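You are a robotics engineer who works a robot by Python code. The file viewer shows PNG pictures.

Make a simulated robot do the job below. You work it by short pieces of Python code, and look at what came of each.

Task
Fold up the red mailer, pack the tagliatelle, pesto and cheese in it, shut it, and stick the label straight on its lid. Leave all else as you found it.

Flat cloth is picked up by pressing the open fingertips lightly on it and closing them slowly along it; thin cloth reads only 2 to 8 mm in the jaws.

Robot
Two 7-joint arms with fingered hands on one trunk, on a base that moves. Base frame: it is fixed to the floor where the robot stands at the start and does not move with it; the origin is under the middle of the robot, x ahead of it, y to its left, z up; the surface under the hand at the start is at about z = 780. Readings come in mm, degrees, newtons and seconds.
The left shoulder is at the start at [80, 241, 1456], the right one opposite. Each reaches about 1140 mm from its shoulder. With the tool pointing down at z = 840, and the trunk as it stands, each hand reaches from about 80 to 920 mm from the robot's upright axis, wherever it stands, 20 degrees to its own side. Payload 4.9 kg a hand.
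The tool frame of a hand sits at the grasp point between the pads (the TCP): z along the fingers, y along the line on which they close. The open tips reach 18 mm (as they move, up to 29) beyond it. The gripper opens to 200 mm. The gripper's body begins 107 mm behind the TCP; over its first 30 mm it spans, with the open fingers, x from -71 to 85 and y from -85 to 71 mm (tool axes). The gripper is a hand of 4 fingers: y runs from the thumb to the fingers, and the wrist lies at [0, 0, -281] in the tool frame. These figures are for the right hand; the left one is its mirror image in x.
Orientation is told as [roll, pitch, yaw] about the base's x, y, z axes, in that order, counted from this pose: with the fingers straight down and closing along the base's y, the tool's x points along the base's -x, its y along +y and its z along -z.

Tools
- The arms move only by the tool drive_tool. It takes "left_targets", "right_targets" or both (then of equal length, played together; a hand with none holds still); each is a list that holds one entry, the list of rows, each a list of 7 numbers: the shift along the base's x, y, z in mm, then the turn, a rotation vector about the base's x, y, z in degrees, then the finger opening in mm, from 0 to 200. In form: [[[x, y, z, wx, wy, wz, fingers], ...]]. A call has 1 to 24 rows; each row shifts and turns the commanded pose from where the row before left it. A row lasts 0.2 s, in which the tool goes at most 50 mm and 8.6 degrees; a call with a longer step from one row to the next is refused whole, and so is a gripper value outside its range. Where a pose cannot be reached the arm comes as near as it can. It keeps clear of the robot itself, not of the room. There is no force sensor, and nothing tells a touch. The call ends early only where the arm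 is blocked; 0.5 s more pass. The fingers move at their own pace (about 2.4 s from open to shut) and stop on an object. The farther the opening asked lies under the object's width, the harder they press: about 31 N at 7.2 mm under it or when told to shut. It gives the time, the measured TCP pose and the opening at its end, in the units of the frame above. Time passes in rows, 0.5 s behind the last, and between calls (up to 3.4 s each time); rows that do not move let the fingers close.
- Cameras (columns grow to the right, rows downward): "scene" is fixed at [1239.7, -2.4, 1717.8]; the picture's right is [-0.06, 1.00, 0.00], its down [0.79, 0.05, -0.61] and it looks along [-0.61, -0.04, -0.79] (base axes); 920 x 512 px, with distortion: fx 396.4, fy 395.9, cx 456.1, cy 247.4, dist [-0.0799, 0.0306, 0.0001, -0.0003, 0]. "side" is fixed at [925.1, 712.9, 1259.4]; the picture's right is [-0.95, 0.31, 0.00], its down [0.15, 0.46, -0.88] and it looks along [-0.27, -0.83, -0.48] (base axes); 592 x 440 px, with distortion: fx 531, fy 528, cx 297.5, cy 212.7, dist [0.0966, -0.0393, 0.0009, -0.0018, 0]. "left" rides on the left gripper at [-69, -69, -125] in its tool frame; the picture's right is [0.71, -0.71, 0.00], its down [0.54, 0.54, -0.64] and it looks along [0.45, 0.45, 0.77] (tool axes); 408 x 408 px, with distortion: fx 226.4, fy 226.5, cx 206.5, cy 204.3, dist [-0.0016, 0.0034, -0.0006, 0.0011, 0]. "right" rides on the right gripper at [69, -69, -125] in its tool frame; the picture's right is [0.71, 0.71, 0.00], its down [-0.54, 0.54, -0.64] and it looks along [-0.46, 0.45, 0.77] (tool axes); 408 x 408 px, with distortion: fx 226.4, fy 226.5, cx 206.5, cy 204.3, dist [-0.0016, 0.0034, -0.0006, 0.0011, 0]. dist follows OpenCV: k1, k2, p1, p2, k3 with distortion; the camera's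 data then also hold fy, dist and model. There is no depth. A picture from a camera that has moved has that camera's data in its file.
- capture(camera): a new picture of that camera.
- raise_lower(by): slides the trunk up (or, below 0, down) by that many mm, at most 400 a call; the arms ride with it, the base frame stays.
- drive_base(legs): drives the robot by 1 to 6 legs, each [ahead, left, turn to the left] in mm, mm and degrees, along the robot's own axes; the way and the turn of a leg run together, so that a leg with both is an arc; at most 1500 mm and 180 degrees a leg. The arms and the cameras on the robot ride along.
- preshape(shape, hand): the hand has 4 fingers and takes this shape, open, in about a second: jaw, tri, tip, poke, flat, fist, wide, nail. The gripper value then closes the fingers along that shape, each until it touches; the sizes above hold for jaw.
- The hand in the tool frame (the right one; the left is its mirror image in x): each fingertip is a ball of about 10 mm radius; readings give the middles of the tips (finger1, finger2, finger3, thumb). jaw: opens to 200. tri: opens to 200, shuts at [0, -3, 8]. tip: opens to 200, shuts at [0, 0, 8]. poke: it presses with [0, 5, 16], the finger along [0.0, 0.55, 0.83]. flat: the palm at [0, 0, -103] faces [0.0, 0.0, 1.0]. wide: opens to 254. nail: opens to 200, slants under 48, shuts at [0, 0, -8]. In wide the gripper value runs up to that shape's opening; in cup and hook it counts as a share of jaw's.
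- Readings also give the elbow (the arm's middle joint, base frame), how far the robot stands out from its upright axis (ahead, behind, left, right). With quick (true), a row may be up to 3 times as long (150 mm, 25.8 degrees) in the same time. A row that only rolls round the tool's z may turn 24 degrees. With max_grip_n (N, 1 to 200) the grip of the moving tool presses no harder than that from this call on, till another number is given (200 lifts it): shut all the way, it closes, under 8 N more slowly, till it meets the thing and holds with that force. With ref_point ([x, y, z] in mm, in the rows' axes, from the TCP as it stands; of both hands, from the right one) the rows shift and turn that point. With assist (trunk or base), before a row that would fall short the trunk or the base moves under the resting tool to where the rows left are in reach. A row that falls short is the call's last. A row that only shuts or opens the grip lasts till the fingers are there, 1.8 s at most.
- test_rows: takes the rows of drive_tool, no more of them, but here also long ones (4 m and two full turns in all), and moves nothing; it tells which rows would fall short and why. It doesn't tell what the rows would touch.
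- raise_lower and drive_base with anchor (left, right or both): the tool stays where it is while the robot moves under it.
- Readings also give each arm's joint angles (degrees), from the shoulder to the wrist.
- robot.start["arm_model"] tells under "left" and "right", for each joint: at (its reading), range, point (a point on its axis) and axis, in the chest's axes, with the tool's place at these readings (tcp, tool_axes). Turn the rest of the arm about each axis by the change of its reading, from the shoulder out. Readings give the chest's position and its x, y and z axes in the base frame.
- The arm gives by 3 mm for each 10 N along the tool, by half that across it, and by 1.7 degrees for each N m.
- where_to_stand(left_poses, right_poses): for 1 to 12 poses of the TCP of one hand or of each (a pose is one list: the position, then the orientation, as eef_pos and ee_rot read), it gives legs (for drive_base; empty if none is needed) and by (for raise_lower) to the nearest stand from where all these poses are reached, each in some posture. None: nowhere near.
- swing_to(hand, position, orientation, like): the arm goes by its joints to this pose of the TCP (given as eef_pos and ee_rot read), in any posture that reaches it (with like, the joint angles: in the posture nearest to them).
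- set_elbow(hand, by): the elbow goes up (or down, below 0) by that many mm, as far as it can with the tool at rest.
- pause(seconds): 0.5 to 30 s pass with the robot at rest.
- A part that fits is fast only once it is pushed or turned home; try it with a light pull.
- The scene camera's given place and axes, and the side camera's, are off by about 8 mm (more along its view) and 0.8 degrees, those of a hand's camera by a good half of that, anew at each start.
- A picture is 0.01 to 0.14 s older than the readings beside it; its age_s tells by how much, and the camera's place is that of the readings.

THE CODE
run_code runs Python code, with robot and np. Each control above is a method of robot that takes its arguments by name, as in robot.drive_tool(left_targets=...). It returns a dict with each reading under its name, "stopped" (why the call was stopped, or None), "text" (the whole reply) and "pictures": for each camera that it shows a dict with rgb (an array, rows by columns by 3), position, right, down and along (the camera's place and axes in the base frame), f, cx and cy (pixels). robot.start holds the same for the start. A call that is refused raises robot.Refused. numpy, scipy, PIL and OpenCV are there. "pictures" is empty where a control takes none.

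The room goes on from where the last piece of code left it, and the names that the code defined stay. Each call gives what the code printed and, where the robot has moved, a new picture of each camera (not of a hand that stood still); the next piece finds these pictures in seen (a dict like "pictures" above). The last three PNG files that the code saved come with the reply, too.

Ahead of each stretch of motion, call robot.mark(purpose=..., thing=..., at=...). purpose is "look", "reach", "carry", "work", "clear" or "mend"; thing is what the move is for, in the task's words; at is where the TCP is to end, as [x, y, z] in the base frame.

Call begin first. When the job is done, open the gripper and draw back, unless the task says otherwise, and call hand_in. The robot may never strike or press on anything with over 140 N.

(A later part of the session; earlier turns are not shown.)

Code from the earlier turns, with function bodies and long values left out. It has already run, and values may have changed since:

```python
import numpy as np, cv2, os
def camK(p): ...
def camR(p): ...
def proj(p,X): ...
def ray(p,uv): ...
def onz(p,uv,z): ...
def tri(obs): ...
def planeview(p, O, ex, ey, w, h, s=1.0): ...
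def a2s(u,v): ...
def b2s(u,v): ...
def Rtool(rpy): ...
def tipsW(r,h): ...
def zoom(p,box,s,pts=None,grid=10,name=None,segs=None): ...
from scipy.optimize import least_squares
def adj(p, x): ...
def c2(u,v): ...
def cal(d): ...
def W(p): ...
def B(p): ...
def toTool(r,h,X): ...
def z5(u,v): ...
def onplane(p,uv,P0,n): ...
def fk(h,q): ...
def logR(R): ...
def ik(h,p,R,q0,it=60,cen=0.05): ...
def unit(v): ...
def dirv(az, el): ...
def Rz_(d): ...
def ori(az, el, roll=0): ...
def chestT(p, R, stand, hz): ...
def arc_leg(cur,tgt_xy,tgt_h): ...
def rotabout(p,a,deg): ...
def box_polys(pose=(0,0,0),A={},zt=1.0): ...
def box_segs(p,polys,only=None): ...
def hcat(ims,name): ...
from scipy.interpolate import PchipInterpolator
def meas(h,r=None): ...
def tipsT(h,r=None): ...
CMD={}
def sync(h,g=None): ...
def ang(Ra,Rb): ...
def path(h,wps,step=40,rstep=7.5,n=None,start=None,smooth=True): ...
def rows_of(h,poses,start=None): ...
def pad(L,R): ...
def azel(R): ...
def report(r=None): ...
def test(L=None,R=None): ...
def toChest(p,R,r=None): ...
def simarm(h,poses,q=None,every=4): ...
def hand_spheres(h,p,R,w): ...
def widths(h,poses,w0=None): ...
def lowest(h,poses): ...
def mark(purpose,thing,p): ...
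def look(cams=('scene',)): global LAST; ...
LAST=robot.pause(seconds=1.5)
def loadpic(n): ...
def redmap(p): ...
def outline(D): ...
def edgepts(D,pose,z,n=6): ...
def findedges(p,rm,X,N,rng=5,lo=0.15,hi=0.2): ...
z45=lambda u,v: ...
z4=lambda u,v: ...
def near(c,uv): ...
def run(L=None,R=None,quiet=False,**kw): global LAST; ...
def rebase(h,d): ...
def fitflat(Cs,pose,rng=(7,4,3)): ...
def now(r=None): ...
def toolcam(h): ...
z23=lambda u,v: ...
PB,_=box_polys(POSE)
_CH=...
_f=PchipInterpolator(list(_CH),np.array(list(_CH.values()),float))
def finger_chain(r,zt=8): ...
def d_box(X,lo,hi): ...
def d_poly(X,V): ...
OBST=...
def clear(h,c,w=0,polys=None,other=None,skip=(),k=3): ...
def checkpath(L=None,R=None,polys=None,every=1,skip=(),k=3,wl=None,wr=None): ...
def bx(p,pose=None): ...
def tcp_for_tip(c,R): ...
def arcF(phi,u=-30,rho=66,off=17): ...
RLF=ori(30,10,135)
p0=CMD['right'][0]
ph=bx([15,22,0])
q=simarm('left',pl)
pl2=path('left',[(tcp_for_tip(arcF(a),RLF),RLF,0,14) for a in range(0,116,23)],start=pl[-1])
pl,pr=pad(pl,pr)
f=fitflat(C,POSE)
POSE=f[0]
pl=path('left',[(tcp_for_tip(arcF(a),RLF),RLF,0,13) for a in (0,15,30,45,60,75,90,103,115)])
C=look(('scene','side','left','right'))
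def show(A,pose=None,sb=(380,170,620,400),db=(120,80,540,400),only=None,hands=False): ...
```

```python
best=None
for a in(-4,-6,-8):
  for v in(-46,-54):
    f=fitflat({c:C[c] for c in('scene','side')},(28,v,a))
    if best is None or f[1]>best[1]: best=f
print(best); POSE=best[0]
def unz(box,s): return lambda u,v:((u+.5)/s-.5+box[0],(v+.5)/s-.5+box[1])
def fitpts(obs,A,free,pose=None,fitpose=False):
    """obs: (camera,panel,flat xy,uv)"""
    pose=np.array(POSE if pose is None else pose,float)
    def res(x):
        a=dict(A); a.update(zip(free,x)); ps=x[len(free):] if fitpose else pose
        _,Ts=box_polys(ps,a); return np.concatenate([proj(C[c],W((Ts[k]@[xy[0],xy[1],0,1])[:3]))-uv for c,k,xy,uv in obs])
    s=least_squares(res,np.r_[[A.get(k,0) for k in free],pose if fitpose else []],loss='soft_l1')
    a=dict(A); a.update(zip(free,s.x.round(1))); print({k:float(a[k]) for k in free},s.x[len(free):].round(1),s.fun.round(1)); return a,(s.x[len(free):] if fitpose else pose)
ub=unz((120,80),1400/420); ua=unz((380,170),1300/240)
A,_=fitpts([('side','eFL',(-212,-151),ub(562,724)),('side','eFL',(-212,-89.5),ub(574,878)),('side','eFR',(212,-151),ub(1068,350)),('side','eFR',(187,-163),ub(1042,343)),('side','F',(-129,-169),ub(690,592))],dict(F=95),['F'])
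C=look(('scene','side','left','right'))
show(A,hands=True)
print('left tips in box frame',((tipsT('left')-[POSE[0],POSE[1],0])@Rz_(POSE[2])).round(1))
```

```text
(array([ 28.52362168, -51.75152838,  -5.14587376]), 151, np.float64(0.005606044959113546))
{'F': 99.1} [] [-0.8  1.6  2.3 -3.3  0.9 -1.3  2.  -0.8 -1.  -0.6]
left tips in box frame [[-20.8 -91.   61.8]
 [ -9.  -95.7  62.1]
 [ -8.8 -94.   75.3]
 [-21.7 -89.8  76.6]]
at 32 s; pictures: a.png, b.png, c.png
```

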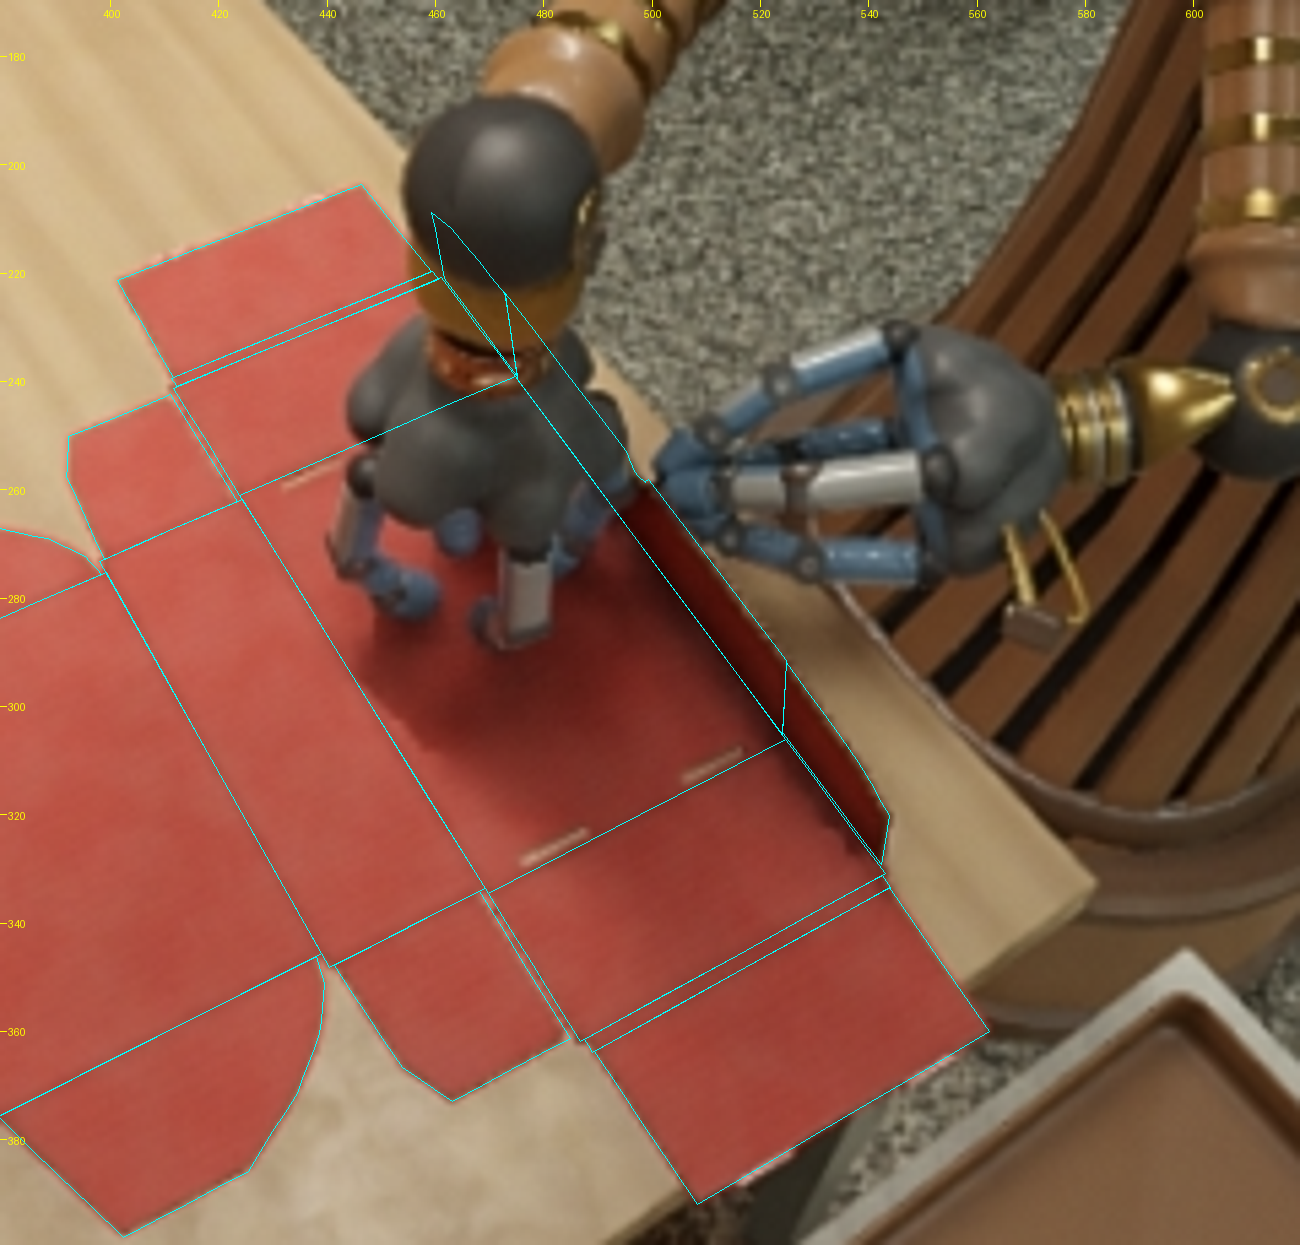

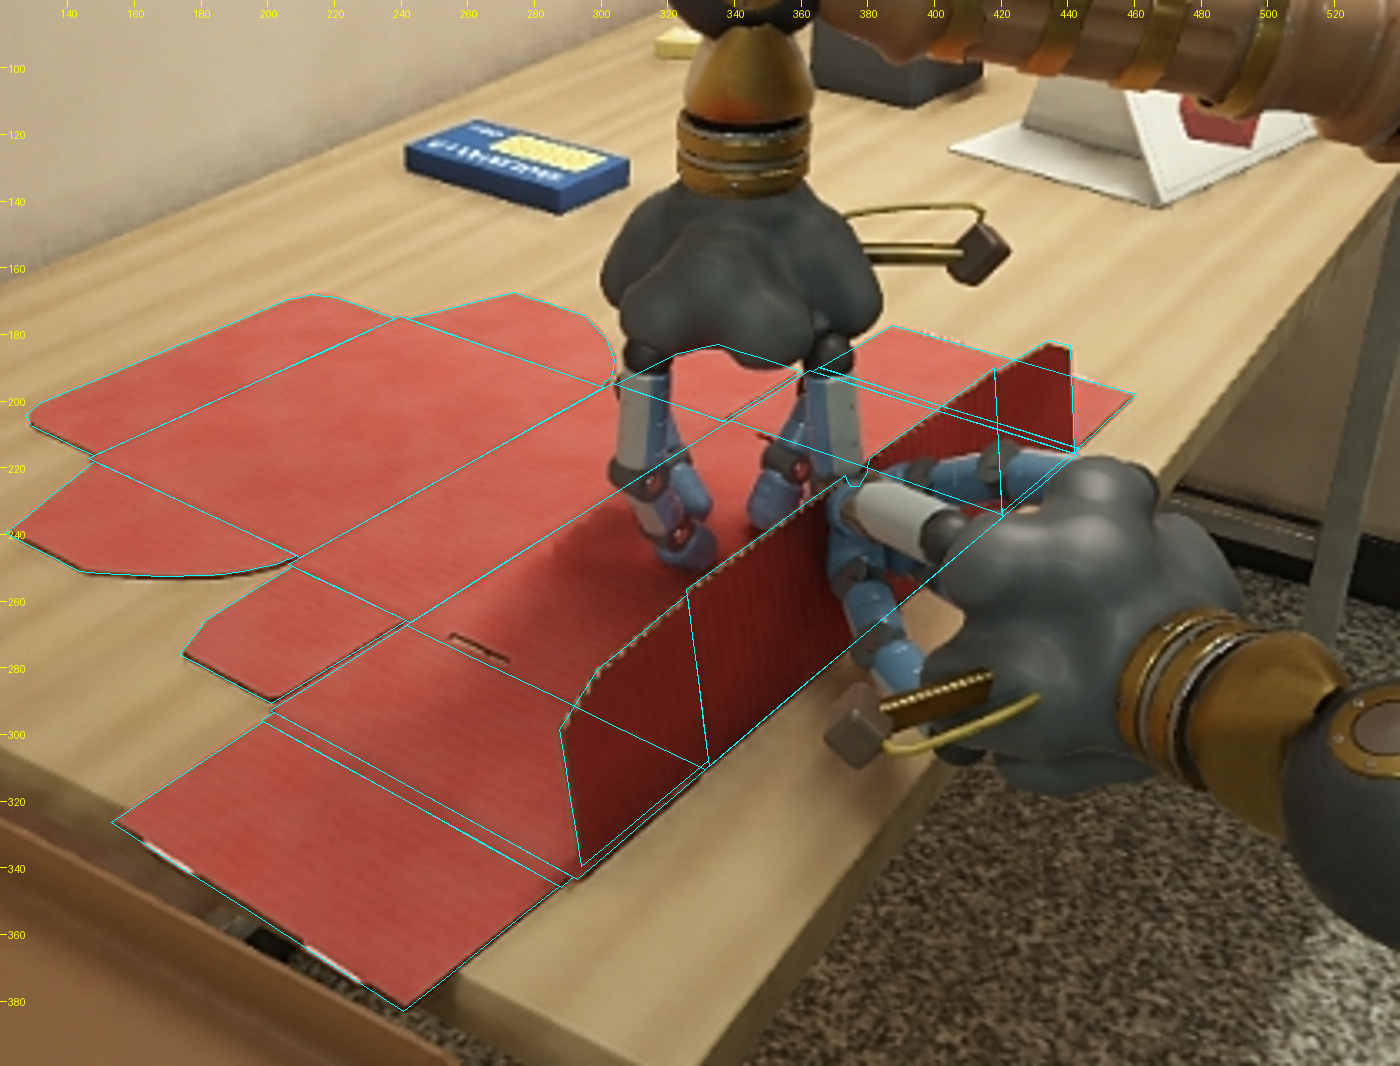

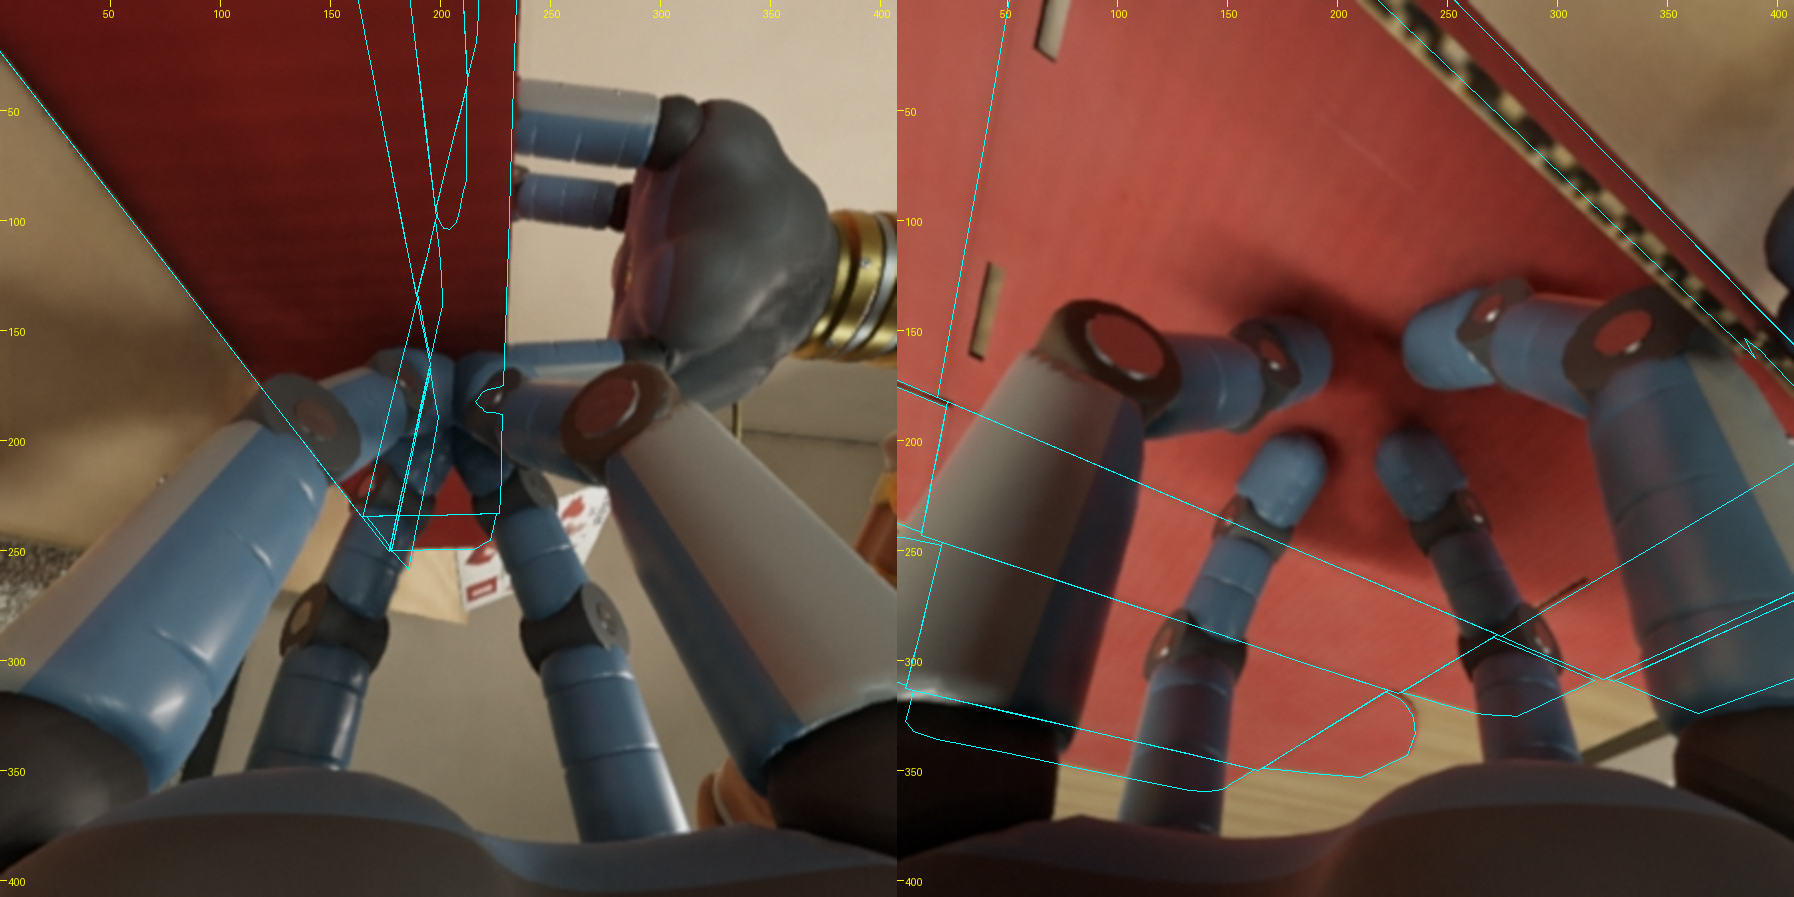

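```python
pl=path('left',[(tcp_for_tip(arcF(85,u=-10),RLF),RLF,0,10),(tcp_for_tip(arcF(68,u=-10),RLF),RLF,0,10)])
p0=CMD['right'][0]; ph=bx([10,32,0])
pr=path('right',[(p0+[0,0,0.5],None,0,0.3),(p0+[0,2,11],None,0,8),(ph+[0,0,29],None,0,12)])
print(len(pl),len(pr))
mark('work','red mailer (let the front wall spring back)',pl[-1][0])
r=run(pl,pr)
C=look(('scene','side','left','right'))
f=fitflat({c:C[c] for c in('scene','side')},POSE); print(f); POSE=f[0]
show(dict(F=85),hands=True)
```

```text
4 6
left pos [   4.4 -184.3   57.3] err [ 1.6  0.2 -0.1] roterr [-0.2 -0.   0.1] azelroll [ 29.9  10.1 134.9] w 0.2 q [80.6, -50.2, -22.1, 104.3, 65.1, -78.9, 104.1] elbow [ 122. -635.  361.]
   tips [[2.9, -173.9, 49.2], [14.9, -180.5, 48.3], [14.7, -178.8, 62.4], [2.7, -173.5, 62.8]]
right pos [ 42.7 -21.2  26.6] err [ 1.4 -0.4 -2.4] roterr [ 0.   0.1 -0.1] azelroll [-74.9  89.9   0. ] w 0.2 q [-5.5, 25.2, -28.7, 76.5, 11.8, -98.6, -43.1] elbow [ 253. -380.  287.]
   tips [[39.5, -33.1, 17.6], [36.4, -19.9, 17.8], [44.6, -11.0, 17.0], [49.4, -22.9, 17.5]]
t 34.4 stopped None chest z 1455.4 {"left joints allow a turn about the tool's z of": [20.0, -80.0], "right joints allow a turn about the tool's z of": [230.0, -160.0]}
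(array([ 30.69168991, -25.36704202,  -5.68331553]), 162, np.float64(0.12479113487996217))
at 35 s; pictures: scene, right, left, side, a.png, b.png, c.png
```

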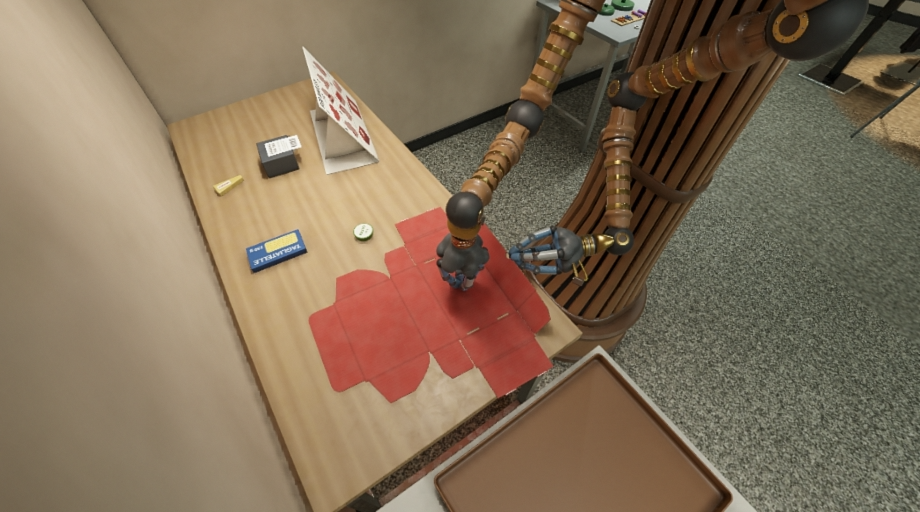

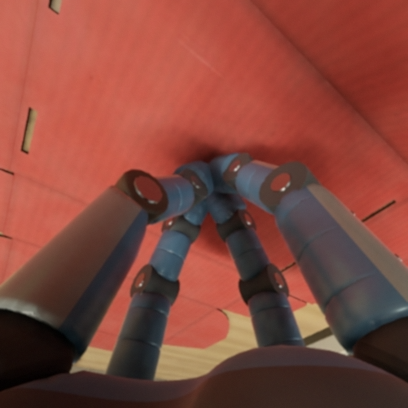

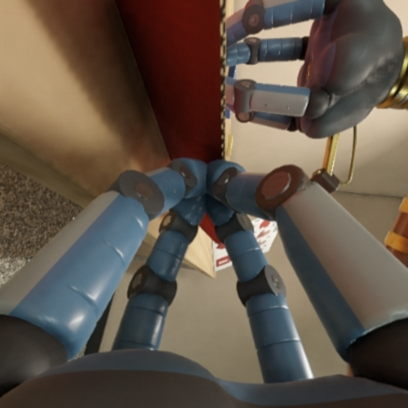

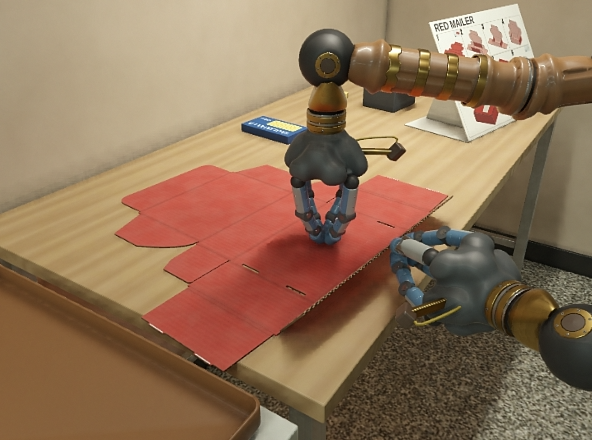

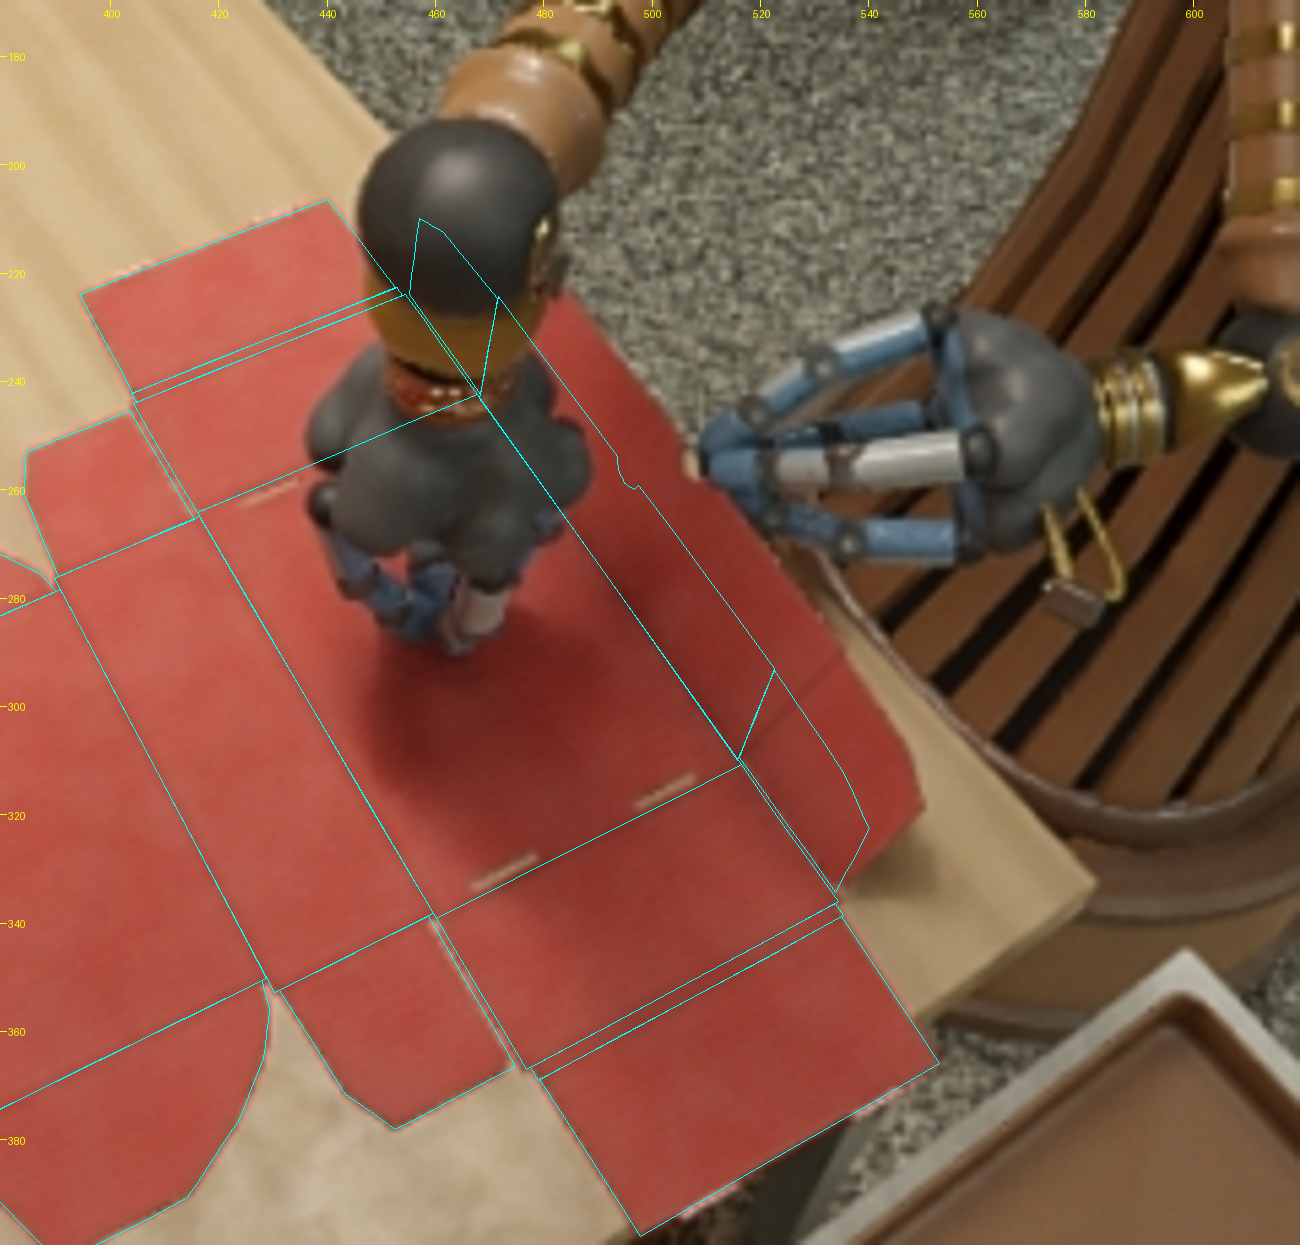

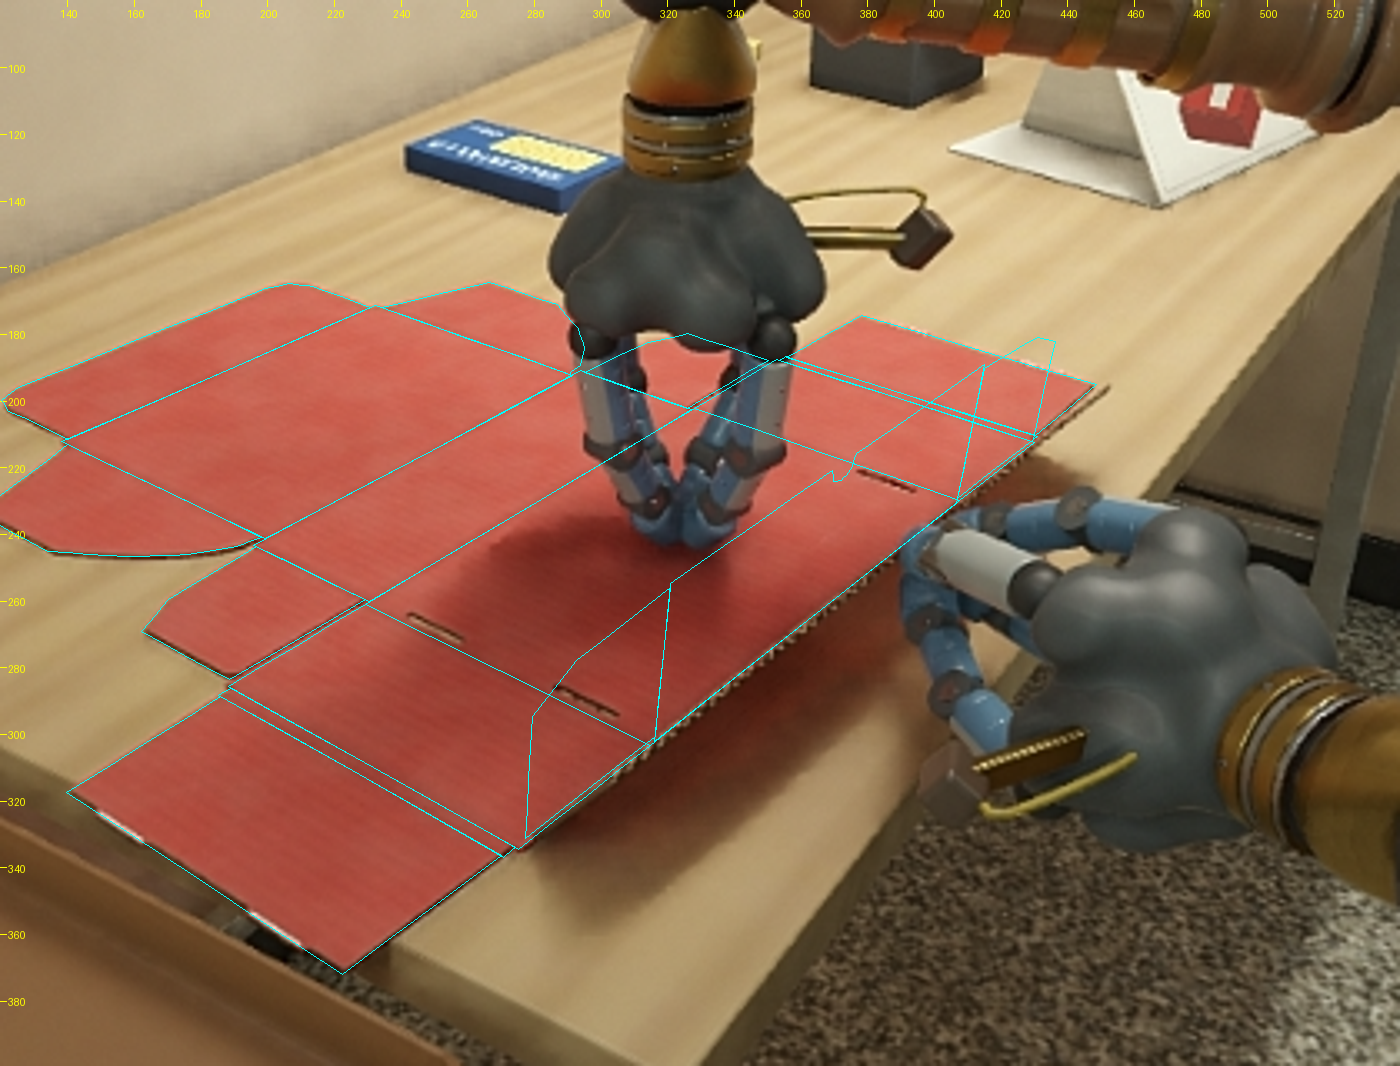

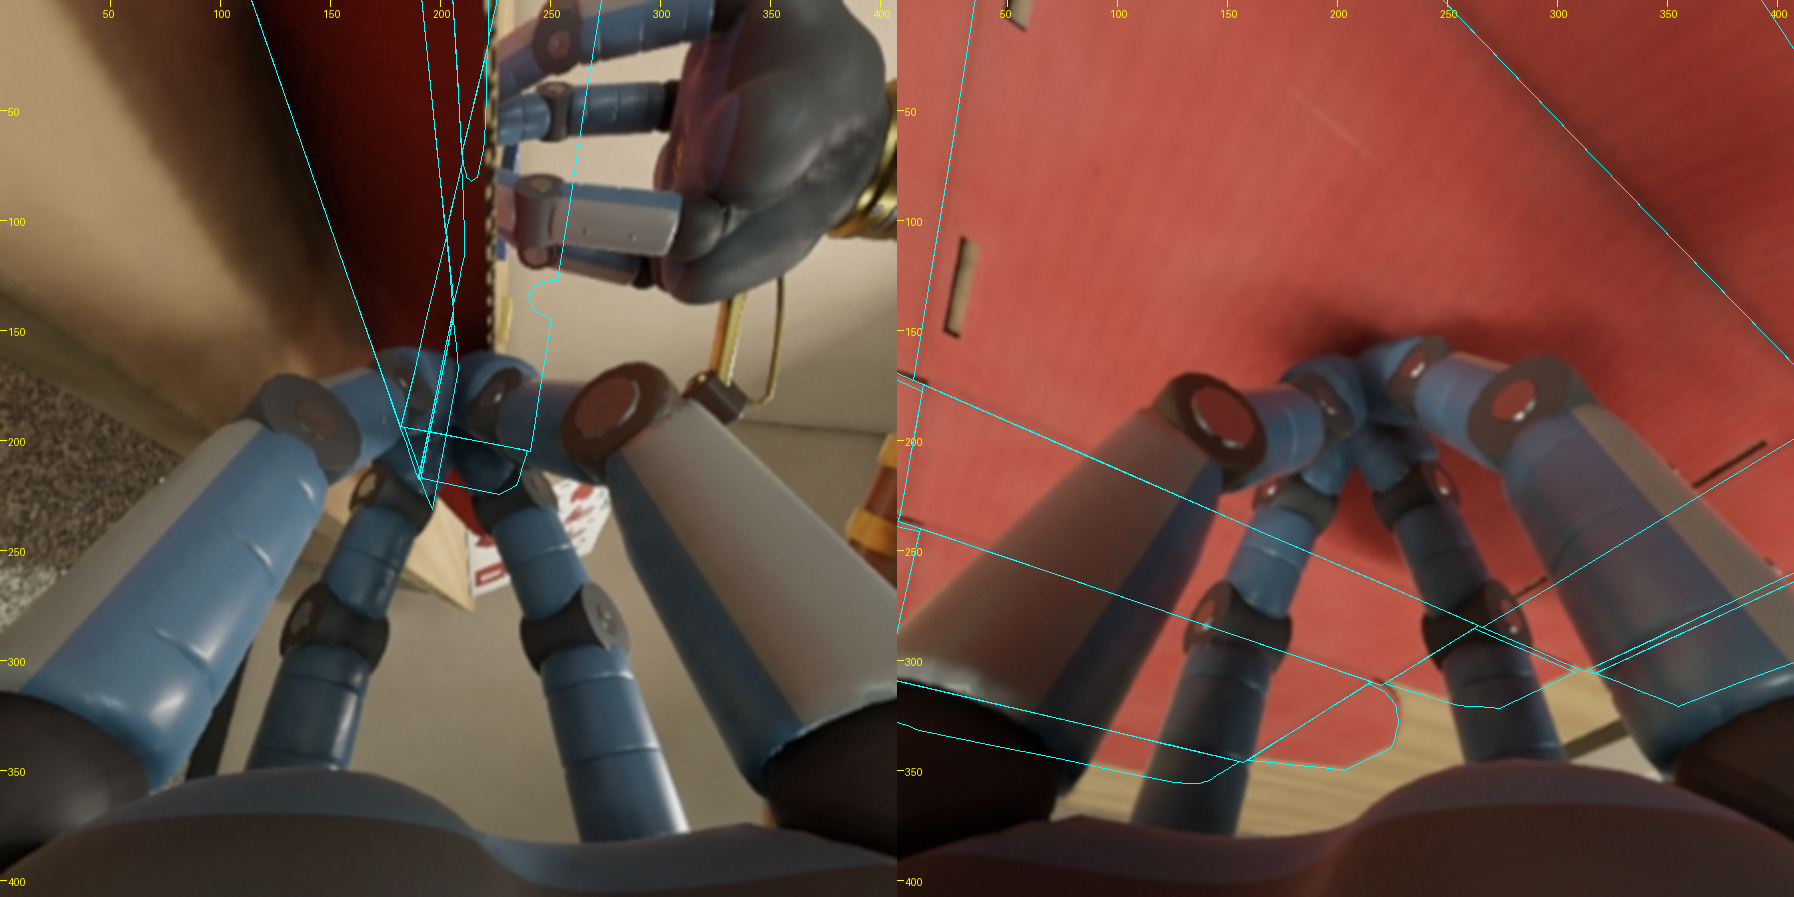

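```python
A,_=fitpts([('scene','eFL',(-212,-151),ua(925,806)),('scene','eFL',(-187,-163),ua(909,752)),('scene','F',(-129,-169),ua(843,648)),('side','eFR',(212,-151),ub(1110,386))],dict(F=48),['F'])
tb=((tipsT('left')-[POSE[0],POSE[1],0])@Rz_(POSE[2])); print(tb.round(1))
a=np.radians(A['F']); print('along',((-86-tb[:,1])*np.cos(a)+(tb[:,2]-1)*np.sin(a)).round(1),'off',((-86-tb[:,1])*np.sin(a)-(tb[:,2]-1)*np.cos(a)).round(1))
P,_=box_polys(POSE,A)
zoom(C['left'],(130,60,330,260),6,segs=box_segs(C['left'],P,['F']),name='a.png',grid=20)
zoom(C['scene'],(470,220,570,340),10,name='b.png',grid=20)
```

```text
{'F': 51.8} [] [-0.1  0.8  0.  -0.1  0.5  0.2  0.9 -1.2]
[[ -13.  -150.5   49.2]
 [  -0.4 -155.9   48.3]
 [  -0.8 -154.3   62.4]
 [ -13.2 -150.2   62.8]]
along [77.8 80.4 90.5 88.3] off [20.9 25.7 15.7 12.2]
at 35 s; pictures: a.png, b.png
```

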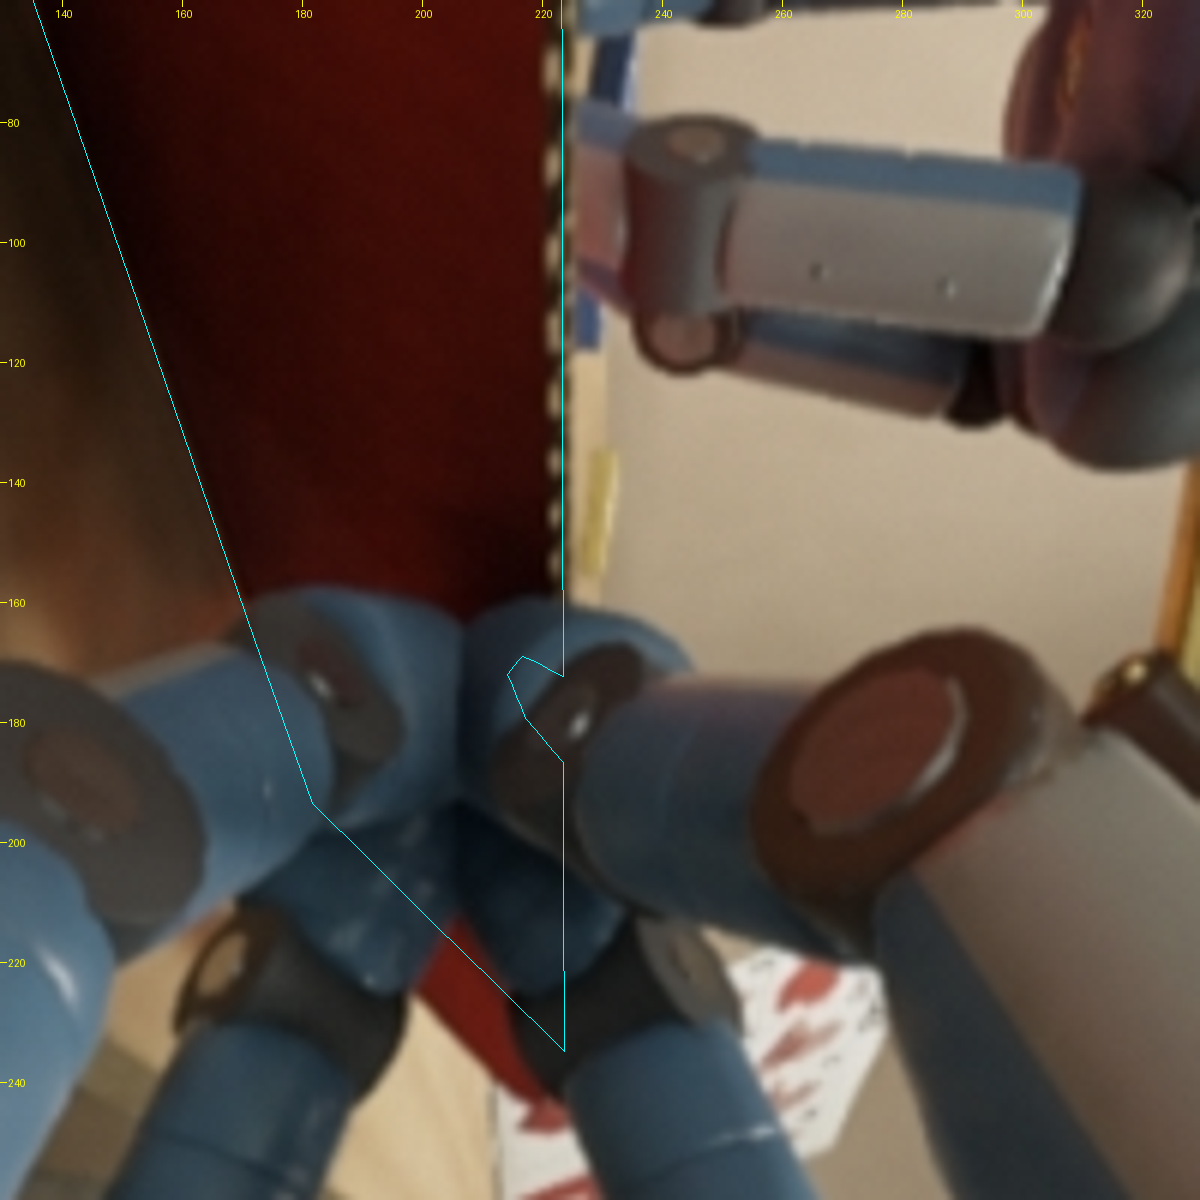

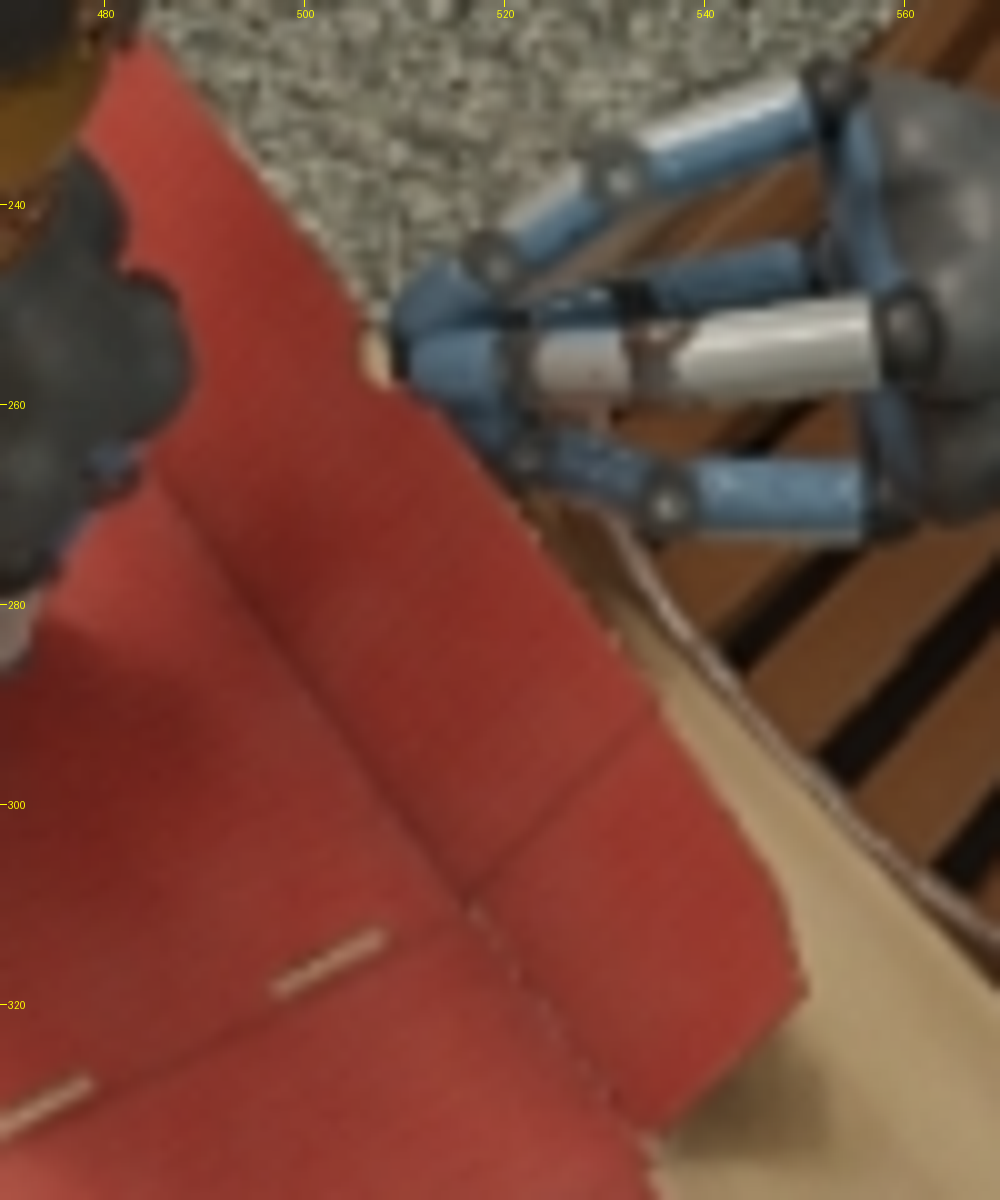

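```python
ph=bx([5,40,0])
pr=path('right',[(ph+[0,0,29],None,0,20),(ph+[0,0,17.5],None,0,6)])
def RF(phi): return ori(30,np.interp(phi,[60,100,150,175],[10,18,42,52]),135)
wp=[(tcp_for_tip(arcF(a,u=0,rho=60),RF(a)),RF(a),0,13) for a in (62,75,90,105,120,135,150)]
pl=[CMD['left']]*len(pr)+path('left',wp)
checkpath(pl[-7:],[pr[-1]]*7,box_polys(POSE,dict(F=150))[0],every=2); test(pl,pr)
mark('work','red mailer (crease the front wall)',pl[-1][0])
r=run(pl,pr)
C=look(('scene','side','left','right'))
f=fitflat({c:C[c] for c in('scene','side')},POSE); print(f); POSE=f[0]
show(dict(F=150),hands=True)
```

```text
0 L [15, -143, 60] [('table', 30), ('F', 45), ('base', 45)] | R [40, 14, 18] [('base', -4), ('table', -2), ('F', 9)]
2 L [18, -119, 66] [('F', 38), ('table', 41), ('base', 42)] | R [40, 14, 18] [('base', -4), ('table', -2), ('F', 9)]
4 L [21, -95, 64] [('F', 23), ('hand', 30), ('base', 40)] | R [40, 14, 18] [('base', -4), ('table', -2), ('F', 9)]
6 L [23, -73, 52] [('F', 2), ('hand', 11), ('base', 28)] | R [40, 14, 18] [('base', -4), ('table', -2), ('F', 9)]
14 rows: every row is in reach
left fingertips at the last pose, as now bent (base frame): [[643.0, 39.0, 821.0], [630.0, 37.0, 820.0], [632.0, 29.0, 831.0], [644.0, 32.0, 832.0]]
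right fingertips at the last pose, as now bent (base frame): [[673.0, -25.0, 787.0], [684.0, -32.0, 787.0], [683.0, -45.0, 786.0], [671.0, -39.0, 787.0]]
left pos [ 23.  -74.7  55.7] err [-0.1 -1.2  4. ] roterr [0.2 0.  0. ] azelroll [ 29.9  41.8 135.2] w 0.2 q [87.2, -51.4, -50.0, 111.1, 11.9, -64.1, 138.9] elbow [ 140. -581.  378.]
   tips [[20.1, -70.1, 44.8], [31.3, -75.8, 43.9], [34.0, -68.2, 54.9], [22.2, -62.5, 55.9]]
right pos [41.5 15.6 23.7] err [1.9 1.7 6.2] roterr [ 0.7 -0.1 -0.2] azelroll [  7.1  89.3 -81.9] w 0.2 q [-6.9, 30.0, -28.0, 68.4, 13.2, -94.7, -43.9] elbow [ 244. -348.  309.]
   tips [[38.4, 5.3, 14.3], [35.2, 17.0, 14.9], [43.8, 26.1, 14.0], [48.9, 14.0, 14.9]]
t 39.8 stopped None chest z 1456.5 {"left joints allow a turn about the tool's z of": [60.0, -20.0], "right joints allow a turn about the tool's z of": [230.0, -140.0]}
(array([ 30.5654185 , -20.17942012,  -6.09524456]), 124, np.float64(0.016792368450362923))
at 40 s; pictures: scene, right, left, side, a.png, b.png, c.png
```

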